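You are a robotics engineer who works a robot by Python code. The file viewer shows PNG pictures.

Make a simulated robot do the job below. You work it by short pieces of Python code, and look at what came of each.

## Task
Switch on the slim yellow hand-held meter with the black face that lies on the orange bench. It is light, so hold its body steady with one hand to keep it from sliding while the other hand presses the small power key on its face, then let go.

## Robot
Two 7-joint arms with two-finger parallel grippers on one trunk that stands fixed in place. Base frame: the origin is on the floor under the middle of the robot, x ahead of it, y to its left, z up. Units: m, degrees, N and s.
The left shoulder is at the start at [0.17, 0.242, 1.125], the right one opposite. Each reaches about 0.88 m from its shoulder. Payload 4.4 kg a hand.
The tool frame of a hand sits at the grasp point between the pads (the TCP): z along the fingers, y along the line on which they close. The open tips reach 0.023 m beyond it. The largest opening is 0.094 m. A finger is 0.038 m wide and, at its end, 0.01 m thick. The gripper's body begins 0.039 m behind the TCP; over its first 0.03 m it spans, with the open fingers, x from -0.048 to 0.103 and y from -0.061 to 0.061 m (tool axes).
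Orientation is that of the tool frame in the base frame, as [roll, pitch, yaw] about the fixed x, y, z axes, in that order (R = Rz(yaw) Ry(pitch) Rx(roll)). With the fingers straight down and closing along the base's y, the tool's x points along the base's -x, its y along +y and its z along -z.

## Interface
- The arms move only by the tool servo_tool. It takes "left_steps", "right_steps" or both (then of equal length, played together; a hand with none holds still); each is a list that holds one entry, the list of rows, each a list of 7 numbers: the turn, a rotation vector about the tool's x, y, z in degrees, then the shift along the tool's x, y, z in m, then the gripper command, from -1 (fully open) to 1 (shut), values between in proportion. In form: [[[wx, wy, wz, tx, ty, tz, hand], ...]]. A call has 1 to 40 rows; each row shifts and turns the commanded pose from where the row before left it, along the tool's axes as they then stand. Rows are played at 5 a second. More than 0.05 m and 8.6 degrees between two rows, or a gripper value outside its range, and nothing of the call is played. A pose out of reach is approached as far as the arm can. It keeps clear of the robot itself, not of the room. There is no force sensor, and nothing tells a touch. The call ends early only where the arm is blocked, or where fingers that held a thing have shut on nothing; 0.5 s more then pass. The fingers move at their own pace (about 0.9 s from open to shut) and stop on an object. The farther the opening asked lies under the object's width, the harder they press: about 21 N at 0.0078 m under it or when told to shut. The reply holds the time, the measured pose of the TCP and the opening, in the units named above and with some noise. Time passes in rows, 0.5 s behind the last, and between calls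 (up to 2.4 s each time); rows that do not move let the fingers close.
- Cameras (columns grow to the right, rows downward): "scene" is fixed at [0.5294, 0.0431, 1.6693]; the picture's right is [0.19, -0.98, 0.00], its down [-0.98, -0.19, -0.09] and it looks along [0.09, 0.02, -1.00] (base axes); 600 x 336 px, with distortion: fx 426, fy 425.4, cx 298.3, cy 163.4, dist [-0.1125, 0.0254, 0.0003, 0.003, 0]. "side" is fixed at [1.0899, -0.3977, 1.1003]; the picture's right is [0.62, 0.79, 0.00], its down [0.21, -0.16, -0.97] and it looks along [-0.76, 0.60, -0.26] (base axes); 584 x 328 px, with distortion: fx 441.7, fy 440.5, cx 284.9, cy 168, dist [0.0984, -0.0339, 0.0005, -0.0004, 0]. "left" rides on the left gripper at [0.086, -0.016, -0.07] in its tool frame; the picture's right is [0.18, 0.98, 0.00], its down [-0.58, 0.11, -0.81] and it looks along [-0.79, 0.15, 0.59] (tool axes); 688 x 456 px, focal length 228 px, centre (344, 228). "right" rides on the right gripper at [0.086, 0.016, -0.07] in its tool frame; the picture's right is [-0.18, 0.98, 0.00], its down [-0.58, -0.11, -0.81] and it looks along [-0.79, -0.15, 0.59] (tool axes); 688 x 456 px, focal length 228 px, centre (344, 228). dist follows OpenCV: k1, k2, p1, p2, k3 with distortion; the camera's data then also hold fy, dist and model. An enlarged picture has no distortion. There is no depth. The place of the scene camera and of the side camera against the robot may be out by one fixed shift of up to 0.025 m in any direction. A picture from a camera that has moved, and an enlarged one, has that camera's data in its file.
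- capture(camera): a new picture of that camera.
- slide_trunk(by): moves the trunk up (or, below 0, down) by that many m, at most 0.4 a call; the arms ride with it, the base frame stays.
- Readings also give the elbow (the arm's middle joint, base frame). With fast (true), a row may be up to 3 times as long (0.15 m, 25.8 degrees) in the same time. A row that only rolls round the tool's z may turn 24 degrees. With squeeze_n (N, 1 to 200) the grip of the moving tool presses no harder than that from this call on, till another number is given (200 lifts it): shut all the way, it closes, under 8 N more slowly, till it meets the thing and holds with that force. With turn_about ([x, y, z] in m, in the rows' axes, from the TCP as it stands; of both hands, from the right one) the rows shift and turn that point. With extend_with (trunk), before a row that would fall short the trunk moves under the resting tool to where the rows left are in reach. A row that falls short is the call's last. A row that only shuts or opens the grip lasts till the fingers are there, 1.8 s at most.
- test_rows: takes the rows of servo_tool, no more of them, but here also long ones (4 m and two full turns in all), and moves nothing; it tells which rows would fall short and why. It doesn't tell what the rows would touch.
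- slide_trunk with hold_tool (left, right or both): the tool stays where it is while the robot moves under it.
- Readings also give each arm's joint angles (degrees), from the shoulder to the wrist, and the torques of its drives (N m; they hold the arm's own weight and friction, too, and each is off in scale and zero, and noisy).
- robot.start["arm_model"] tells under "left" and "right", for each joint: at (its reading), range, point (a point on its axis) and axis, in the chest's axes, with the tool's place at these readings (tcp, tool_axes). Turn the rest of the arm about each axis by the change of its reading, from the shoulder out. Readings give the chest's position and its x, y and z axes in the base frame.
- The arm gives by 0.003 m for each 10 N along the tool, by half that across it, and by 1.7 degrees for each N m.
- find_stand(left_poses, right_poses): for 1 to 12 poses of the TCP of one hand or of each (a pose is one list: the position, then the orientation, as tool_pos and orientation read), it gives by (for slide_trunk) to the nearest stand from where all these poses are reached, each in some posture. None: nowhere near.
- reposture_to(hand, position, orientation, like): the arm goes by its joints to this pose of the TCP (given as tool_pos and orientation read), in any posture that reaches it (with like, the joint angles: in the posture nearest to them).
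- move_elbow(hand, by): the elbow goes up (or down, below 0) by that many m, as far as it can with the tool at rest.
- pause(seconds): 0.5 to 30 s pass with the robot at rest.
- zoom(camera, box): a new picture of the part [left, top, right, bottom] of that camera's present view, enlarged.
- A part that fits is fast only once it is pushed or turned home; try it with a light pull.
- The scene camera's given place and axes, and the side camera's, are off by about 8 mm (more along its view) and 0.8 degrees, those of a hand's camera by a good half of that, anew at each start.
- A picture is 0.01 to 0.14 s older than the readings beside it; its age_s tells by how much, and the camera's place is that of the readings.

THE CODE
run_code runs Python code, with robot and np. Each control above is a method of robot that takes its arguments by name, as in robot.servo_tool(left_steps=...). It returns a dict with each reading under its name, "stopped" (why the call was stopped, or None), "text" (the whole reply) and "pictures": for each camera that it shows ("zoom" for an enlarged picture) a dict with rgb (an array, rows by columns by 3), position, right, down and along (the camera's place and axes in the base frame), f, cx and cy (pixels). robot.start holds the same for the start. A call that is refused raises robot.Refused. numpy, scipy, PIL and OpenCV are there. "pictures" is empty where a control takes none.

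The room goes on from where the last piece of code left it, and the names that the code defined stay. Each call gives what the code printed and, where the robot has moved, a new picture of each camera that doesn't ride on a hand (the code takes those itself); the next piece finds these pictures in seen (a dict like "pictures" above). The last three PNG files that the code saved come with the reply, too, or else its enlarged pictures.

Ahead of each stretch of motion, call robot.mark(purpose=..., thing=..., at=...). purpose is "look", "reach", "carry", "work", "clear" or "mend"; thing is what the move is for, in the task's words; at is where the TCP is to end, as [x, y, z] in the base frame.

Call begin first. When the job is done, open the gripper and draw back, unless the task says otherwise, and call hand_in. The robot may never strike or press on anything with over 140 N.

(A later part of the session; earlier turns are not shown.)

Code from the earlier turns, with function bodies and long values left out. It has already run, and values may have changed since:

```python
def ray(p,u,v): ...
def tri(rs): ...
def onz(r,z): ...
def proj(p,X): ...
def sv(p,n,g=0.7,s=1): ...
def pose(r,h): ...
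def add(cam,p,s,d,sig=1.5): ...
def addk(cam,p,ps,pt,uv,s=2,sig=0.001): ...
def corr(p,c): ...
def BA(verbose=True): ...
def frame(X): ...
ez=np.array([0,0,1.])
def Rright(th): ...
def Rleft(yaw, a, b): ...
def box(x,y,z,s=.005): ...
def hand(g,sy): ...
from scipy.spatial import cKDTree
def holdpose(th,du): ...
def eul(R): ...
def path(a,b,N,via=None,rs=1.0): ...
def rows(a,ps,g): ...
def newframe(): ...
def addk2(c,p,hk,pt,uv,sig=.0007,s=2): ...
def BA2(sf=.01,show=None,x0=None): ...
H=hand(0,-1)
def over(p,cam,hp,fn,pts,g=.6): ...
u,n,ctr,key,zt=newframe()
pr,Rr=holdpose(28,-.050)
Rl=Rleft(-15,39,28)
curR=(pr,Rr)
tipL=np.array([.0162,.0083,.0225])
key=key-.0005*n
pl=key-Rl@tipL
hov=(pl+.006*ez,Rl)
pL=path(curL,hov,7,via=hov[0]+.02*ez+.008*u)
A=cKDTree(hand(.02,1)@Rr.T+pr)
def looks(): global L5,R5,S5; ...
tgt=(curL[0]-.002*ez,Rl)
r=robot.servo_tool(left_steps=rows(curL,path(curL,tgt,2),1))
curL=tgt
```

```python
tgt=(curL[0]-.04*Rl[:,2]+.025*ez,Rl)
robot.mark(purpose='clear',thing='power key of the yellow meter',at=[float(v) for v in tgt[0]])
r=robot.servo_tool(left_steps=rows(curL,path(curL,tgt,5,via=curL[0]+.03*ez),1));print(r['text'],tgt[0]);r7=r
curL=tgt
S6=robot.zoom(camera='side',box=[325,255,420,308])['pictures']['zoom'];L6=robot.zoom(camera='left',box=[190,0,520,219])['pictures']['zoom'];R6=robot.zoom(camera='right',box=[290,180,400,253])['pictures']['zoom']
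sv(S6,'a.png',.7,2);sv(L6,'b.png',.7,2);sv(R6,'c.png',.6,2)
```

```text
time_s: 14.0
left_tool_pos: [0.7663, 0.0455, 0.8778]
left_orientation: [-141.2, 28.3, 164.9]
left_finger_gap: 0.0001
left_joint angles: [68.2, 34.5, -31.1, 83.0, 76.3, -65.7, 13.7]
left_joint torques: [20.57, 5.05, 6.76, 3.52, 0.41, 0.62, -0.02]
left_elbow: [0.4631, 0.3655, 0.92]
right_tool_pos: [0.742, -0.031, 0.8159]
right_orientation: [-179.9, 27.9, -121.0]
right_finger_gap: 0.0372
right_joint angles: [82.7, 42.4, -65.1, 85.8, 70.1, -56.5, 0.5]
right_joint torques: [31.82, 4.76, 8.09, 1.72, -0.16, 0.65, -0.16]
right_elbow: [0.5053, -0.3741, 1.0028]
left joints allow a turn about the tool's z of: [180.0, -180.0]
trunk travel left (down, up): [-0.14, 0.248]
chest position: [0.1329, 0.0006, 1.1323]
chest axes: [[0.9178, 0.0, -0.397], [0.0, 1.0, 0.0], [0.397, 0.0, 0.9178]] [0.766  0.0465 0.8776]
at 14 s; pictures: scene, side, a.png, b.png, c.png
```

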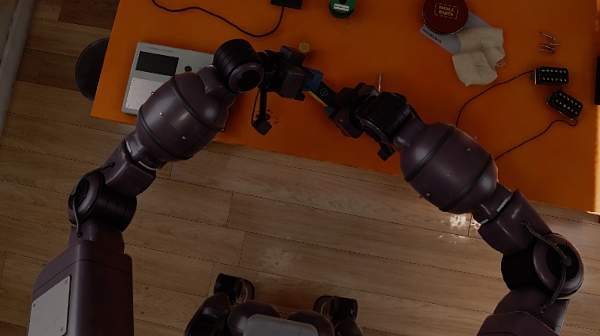

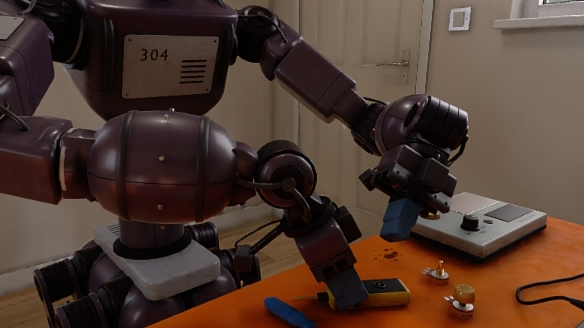

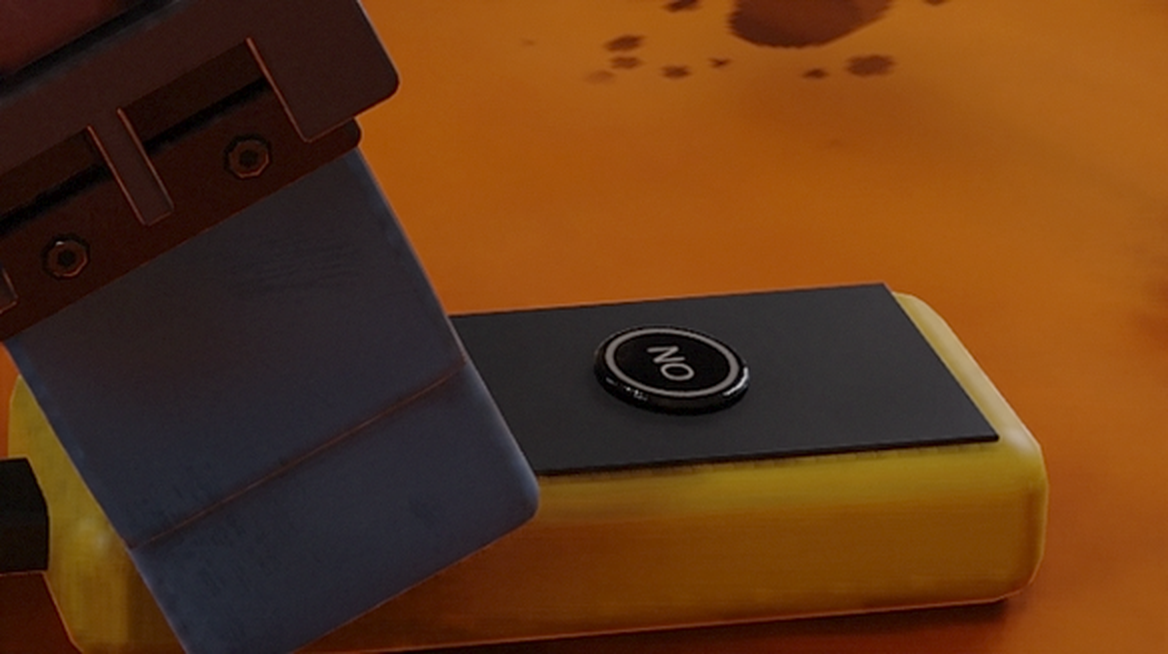

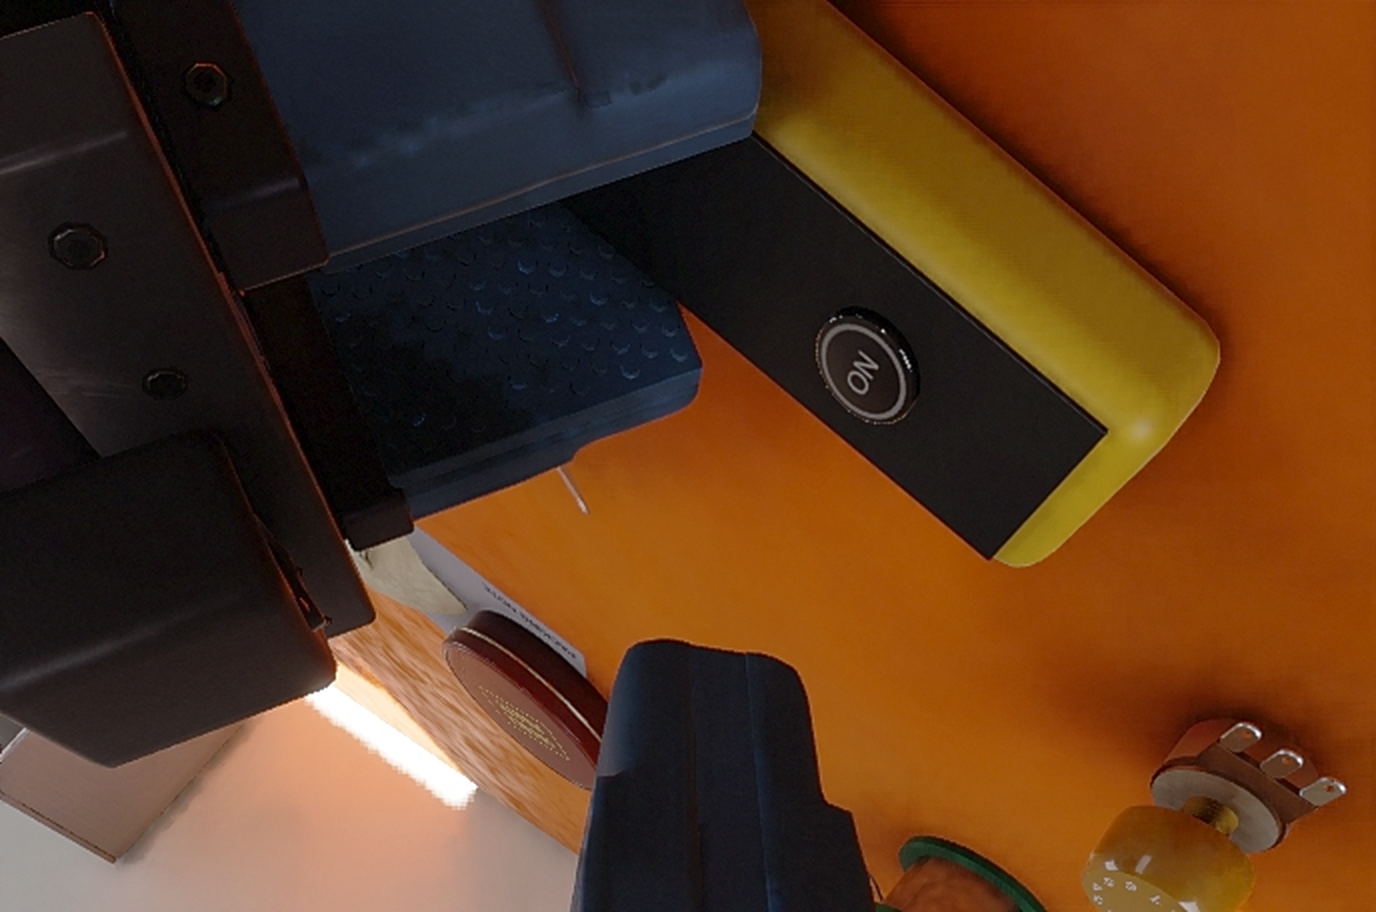

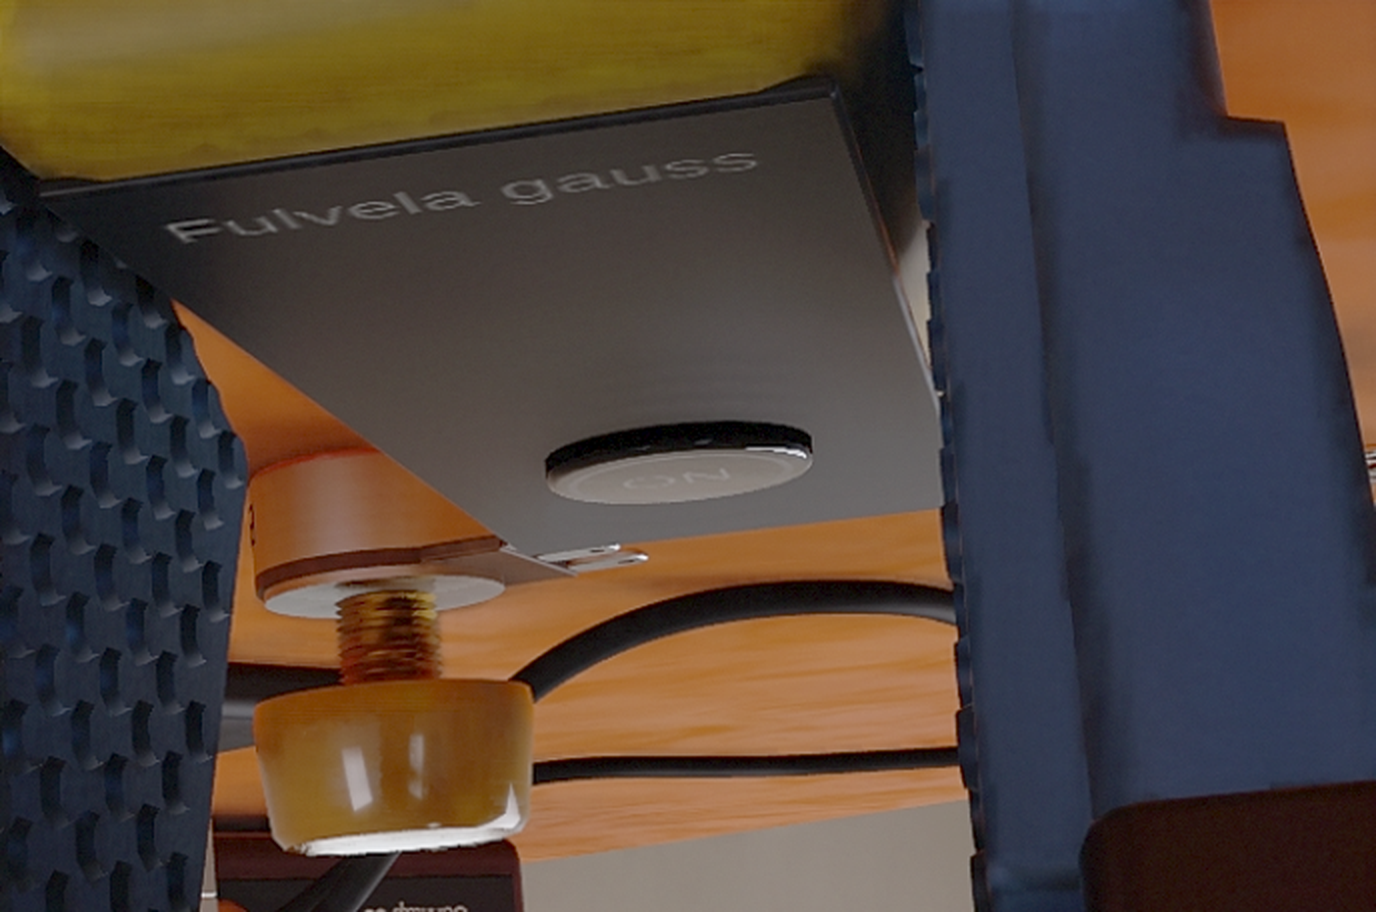

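```python
endR=(curR[0]-.12*Rr[:,2]+.03*ez+[-.02,-.02,0],Rr);endL=(curL[0]-.1*Rl[:,2]+[-.04,.02,.01],Rl)
pR=path(curR,endR,8,via=curR[0]-.07*Rr[:,2]+.02*ez);pL=path(curL,endL,8)
sl=rows(curL,pL,-1);sr=rows(curR,pR,[-.5]*3+[-1]*5)
t=robot.test_rows(left_steps=sl,right_steps=sr)['text'];print(t);assert 'every row' in t
robot.mark(purpose='clear',thing='yellow meter',at=[float(v) for v in endR[0]])
r=robot.servo_tool(right_steps=[[[0,0,0,0,0,0,-.5]]]);print(r['right_finger_gap']);assert r['right_finger_gap']>.055
r=robot.servo_tool(left_steps=sl,right_steps=sr);print(r['text'])
T7=robot.zoom(camera='scene',box=[280,62,380,130])['pictures']['zoom'];S7=robot.zoom(camera='side',box=[280,220,450,316])['pictures']['zoom'];S8=robot.zoom(camera='side',box=[330,185,584,328])['pictures']['zoom']
sv(T7,'a.png',.7,2);sv(S7,'b.png',.7,2);sv(S8,'c.png',.7,2)
```

```text
every row is in reach
0.0705
time_s: 16.8
left_tool_pos: [0.7081, 0.1365, 0.9551]
left_orientation: [-141.2, 28.1, 164.7]
left_finger_gap: 0.0936
left_joint angles: [61.8, 48.0, -22.4, 101.0, 84.1, -72.8, 19.6]
left_joint torques: [17.97, 7.78, 7.69, 2.5, 0.35, 0.6, 0.04]
left_elbow: [0.4237, 0.449, 0.9434]
right_tool_pos: [0.6935, -0.0986, 0.9497]
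right_orientation: [-179.9, 28.0, -121.0]
right_finger_gap: 0.0941
right_joint angles: [85.9, 59.3, -58.1, 106.2, 78.9, -65.7, 5.6]
right_joint torques: [28.69, 5.74, 7.9, 0.62, -0.09, 0.45, -0.05]
right_elbow: [0.4769, -0.4578, 1.0778]
left joints allow a turn about the tool's z of: [190.0, -150.0]
right joints allow a turn about the tool's z of: [170.0, -180.0]
trunk travel left (down, up): [-0.14, 0.248]
chest position: [0.1329, -0.0005, 1.1317]
chest axes: [[0.9186, 0.0, -0.3951], [0.0, 1.0, -0.0001], [0.3951, 0.0001, 0.9186]]
at 17 s; pictures: scene, side, a.png, b.png, c.png
```

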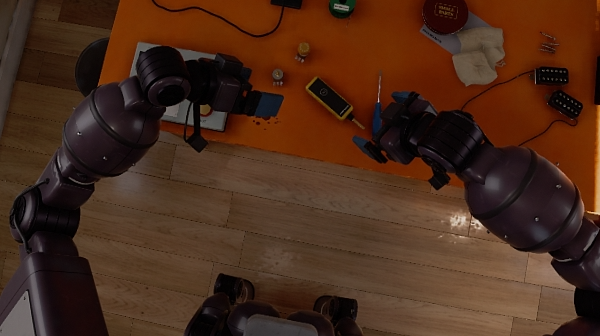

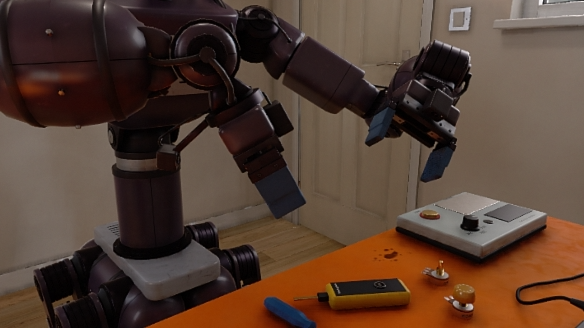

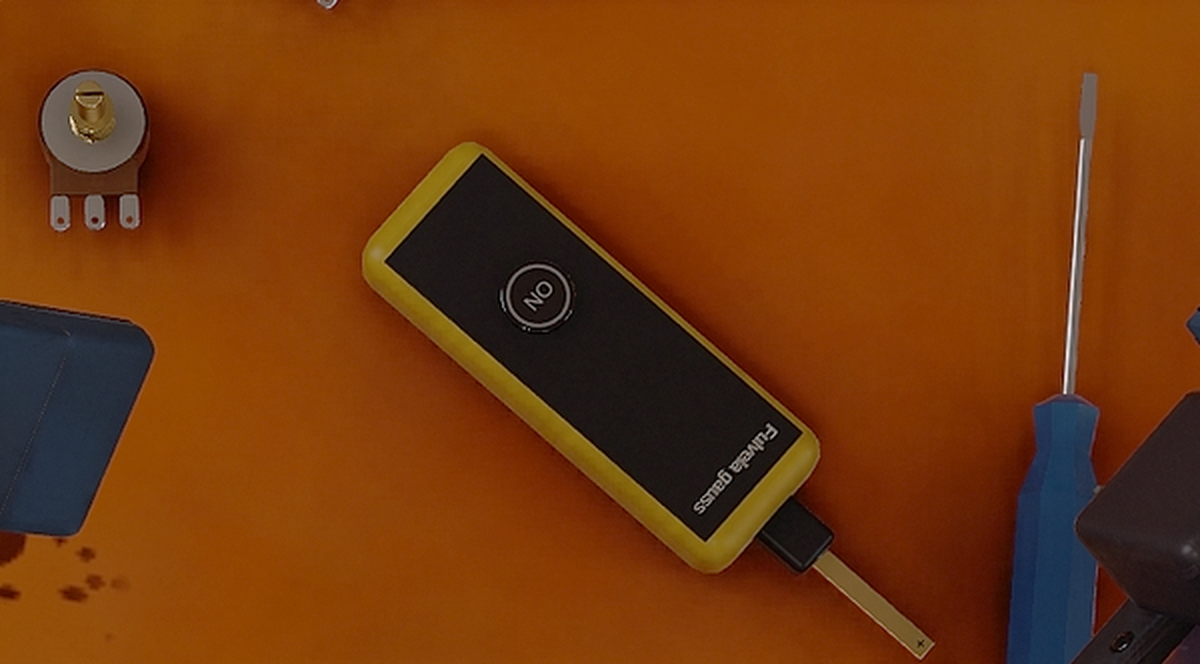

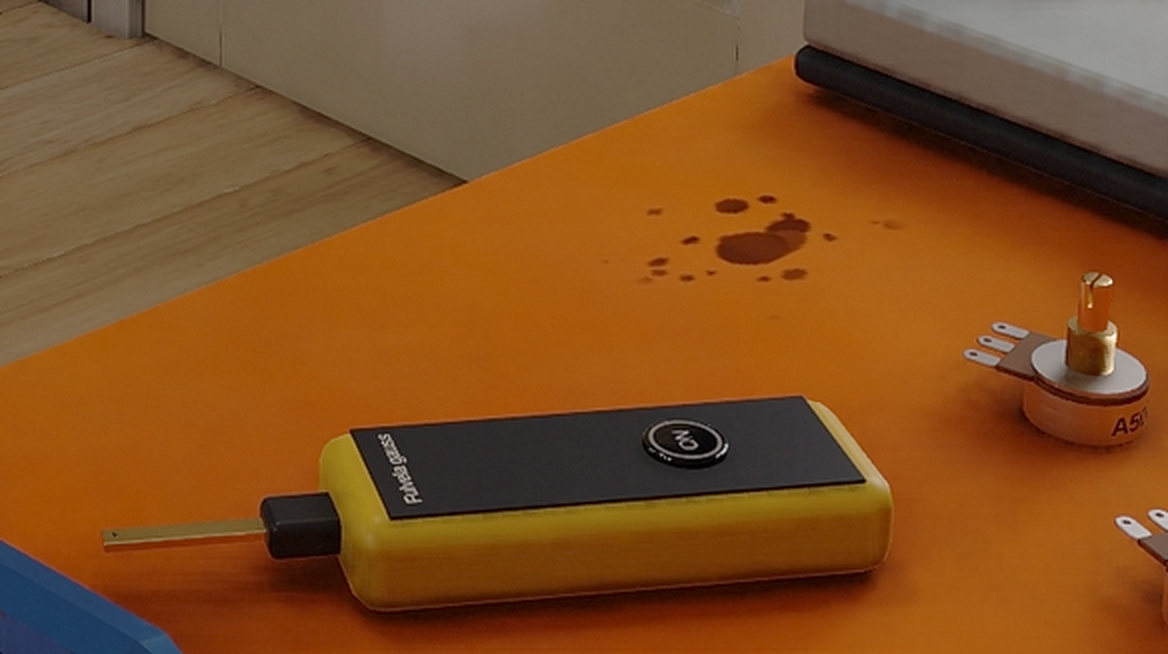

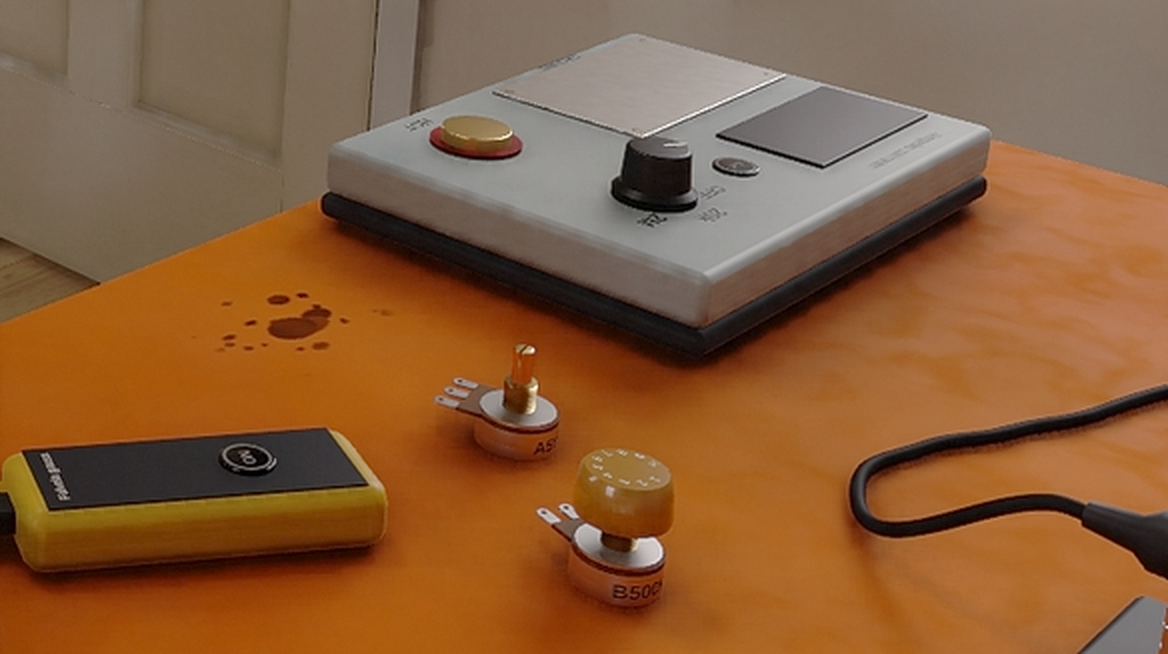

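Request:
hand_in()

```text
Handed in.
```

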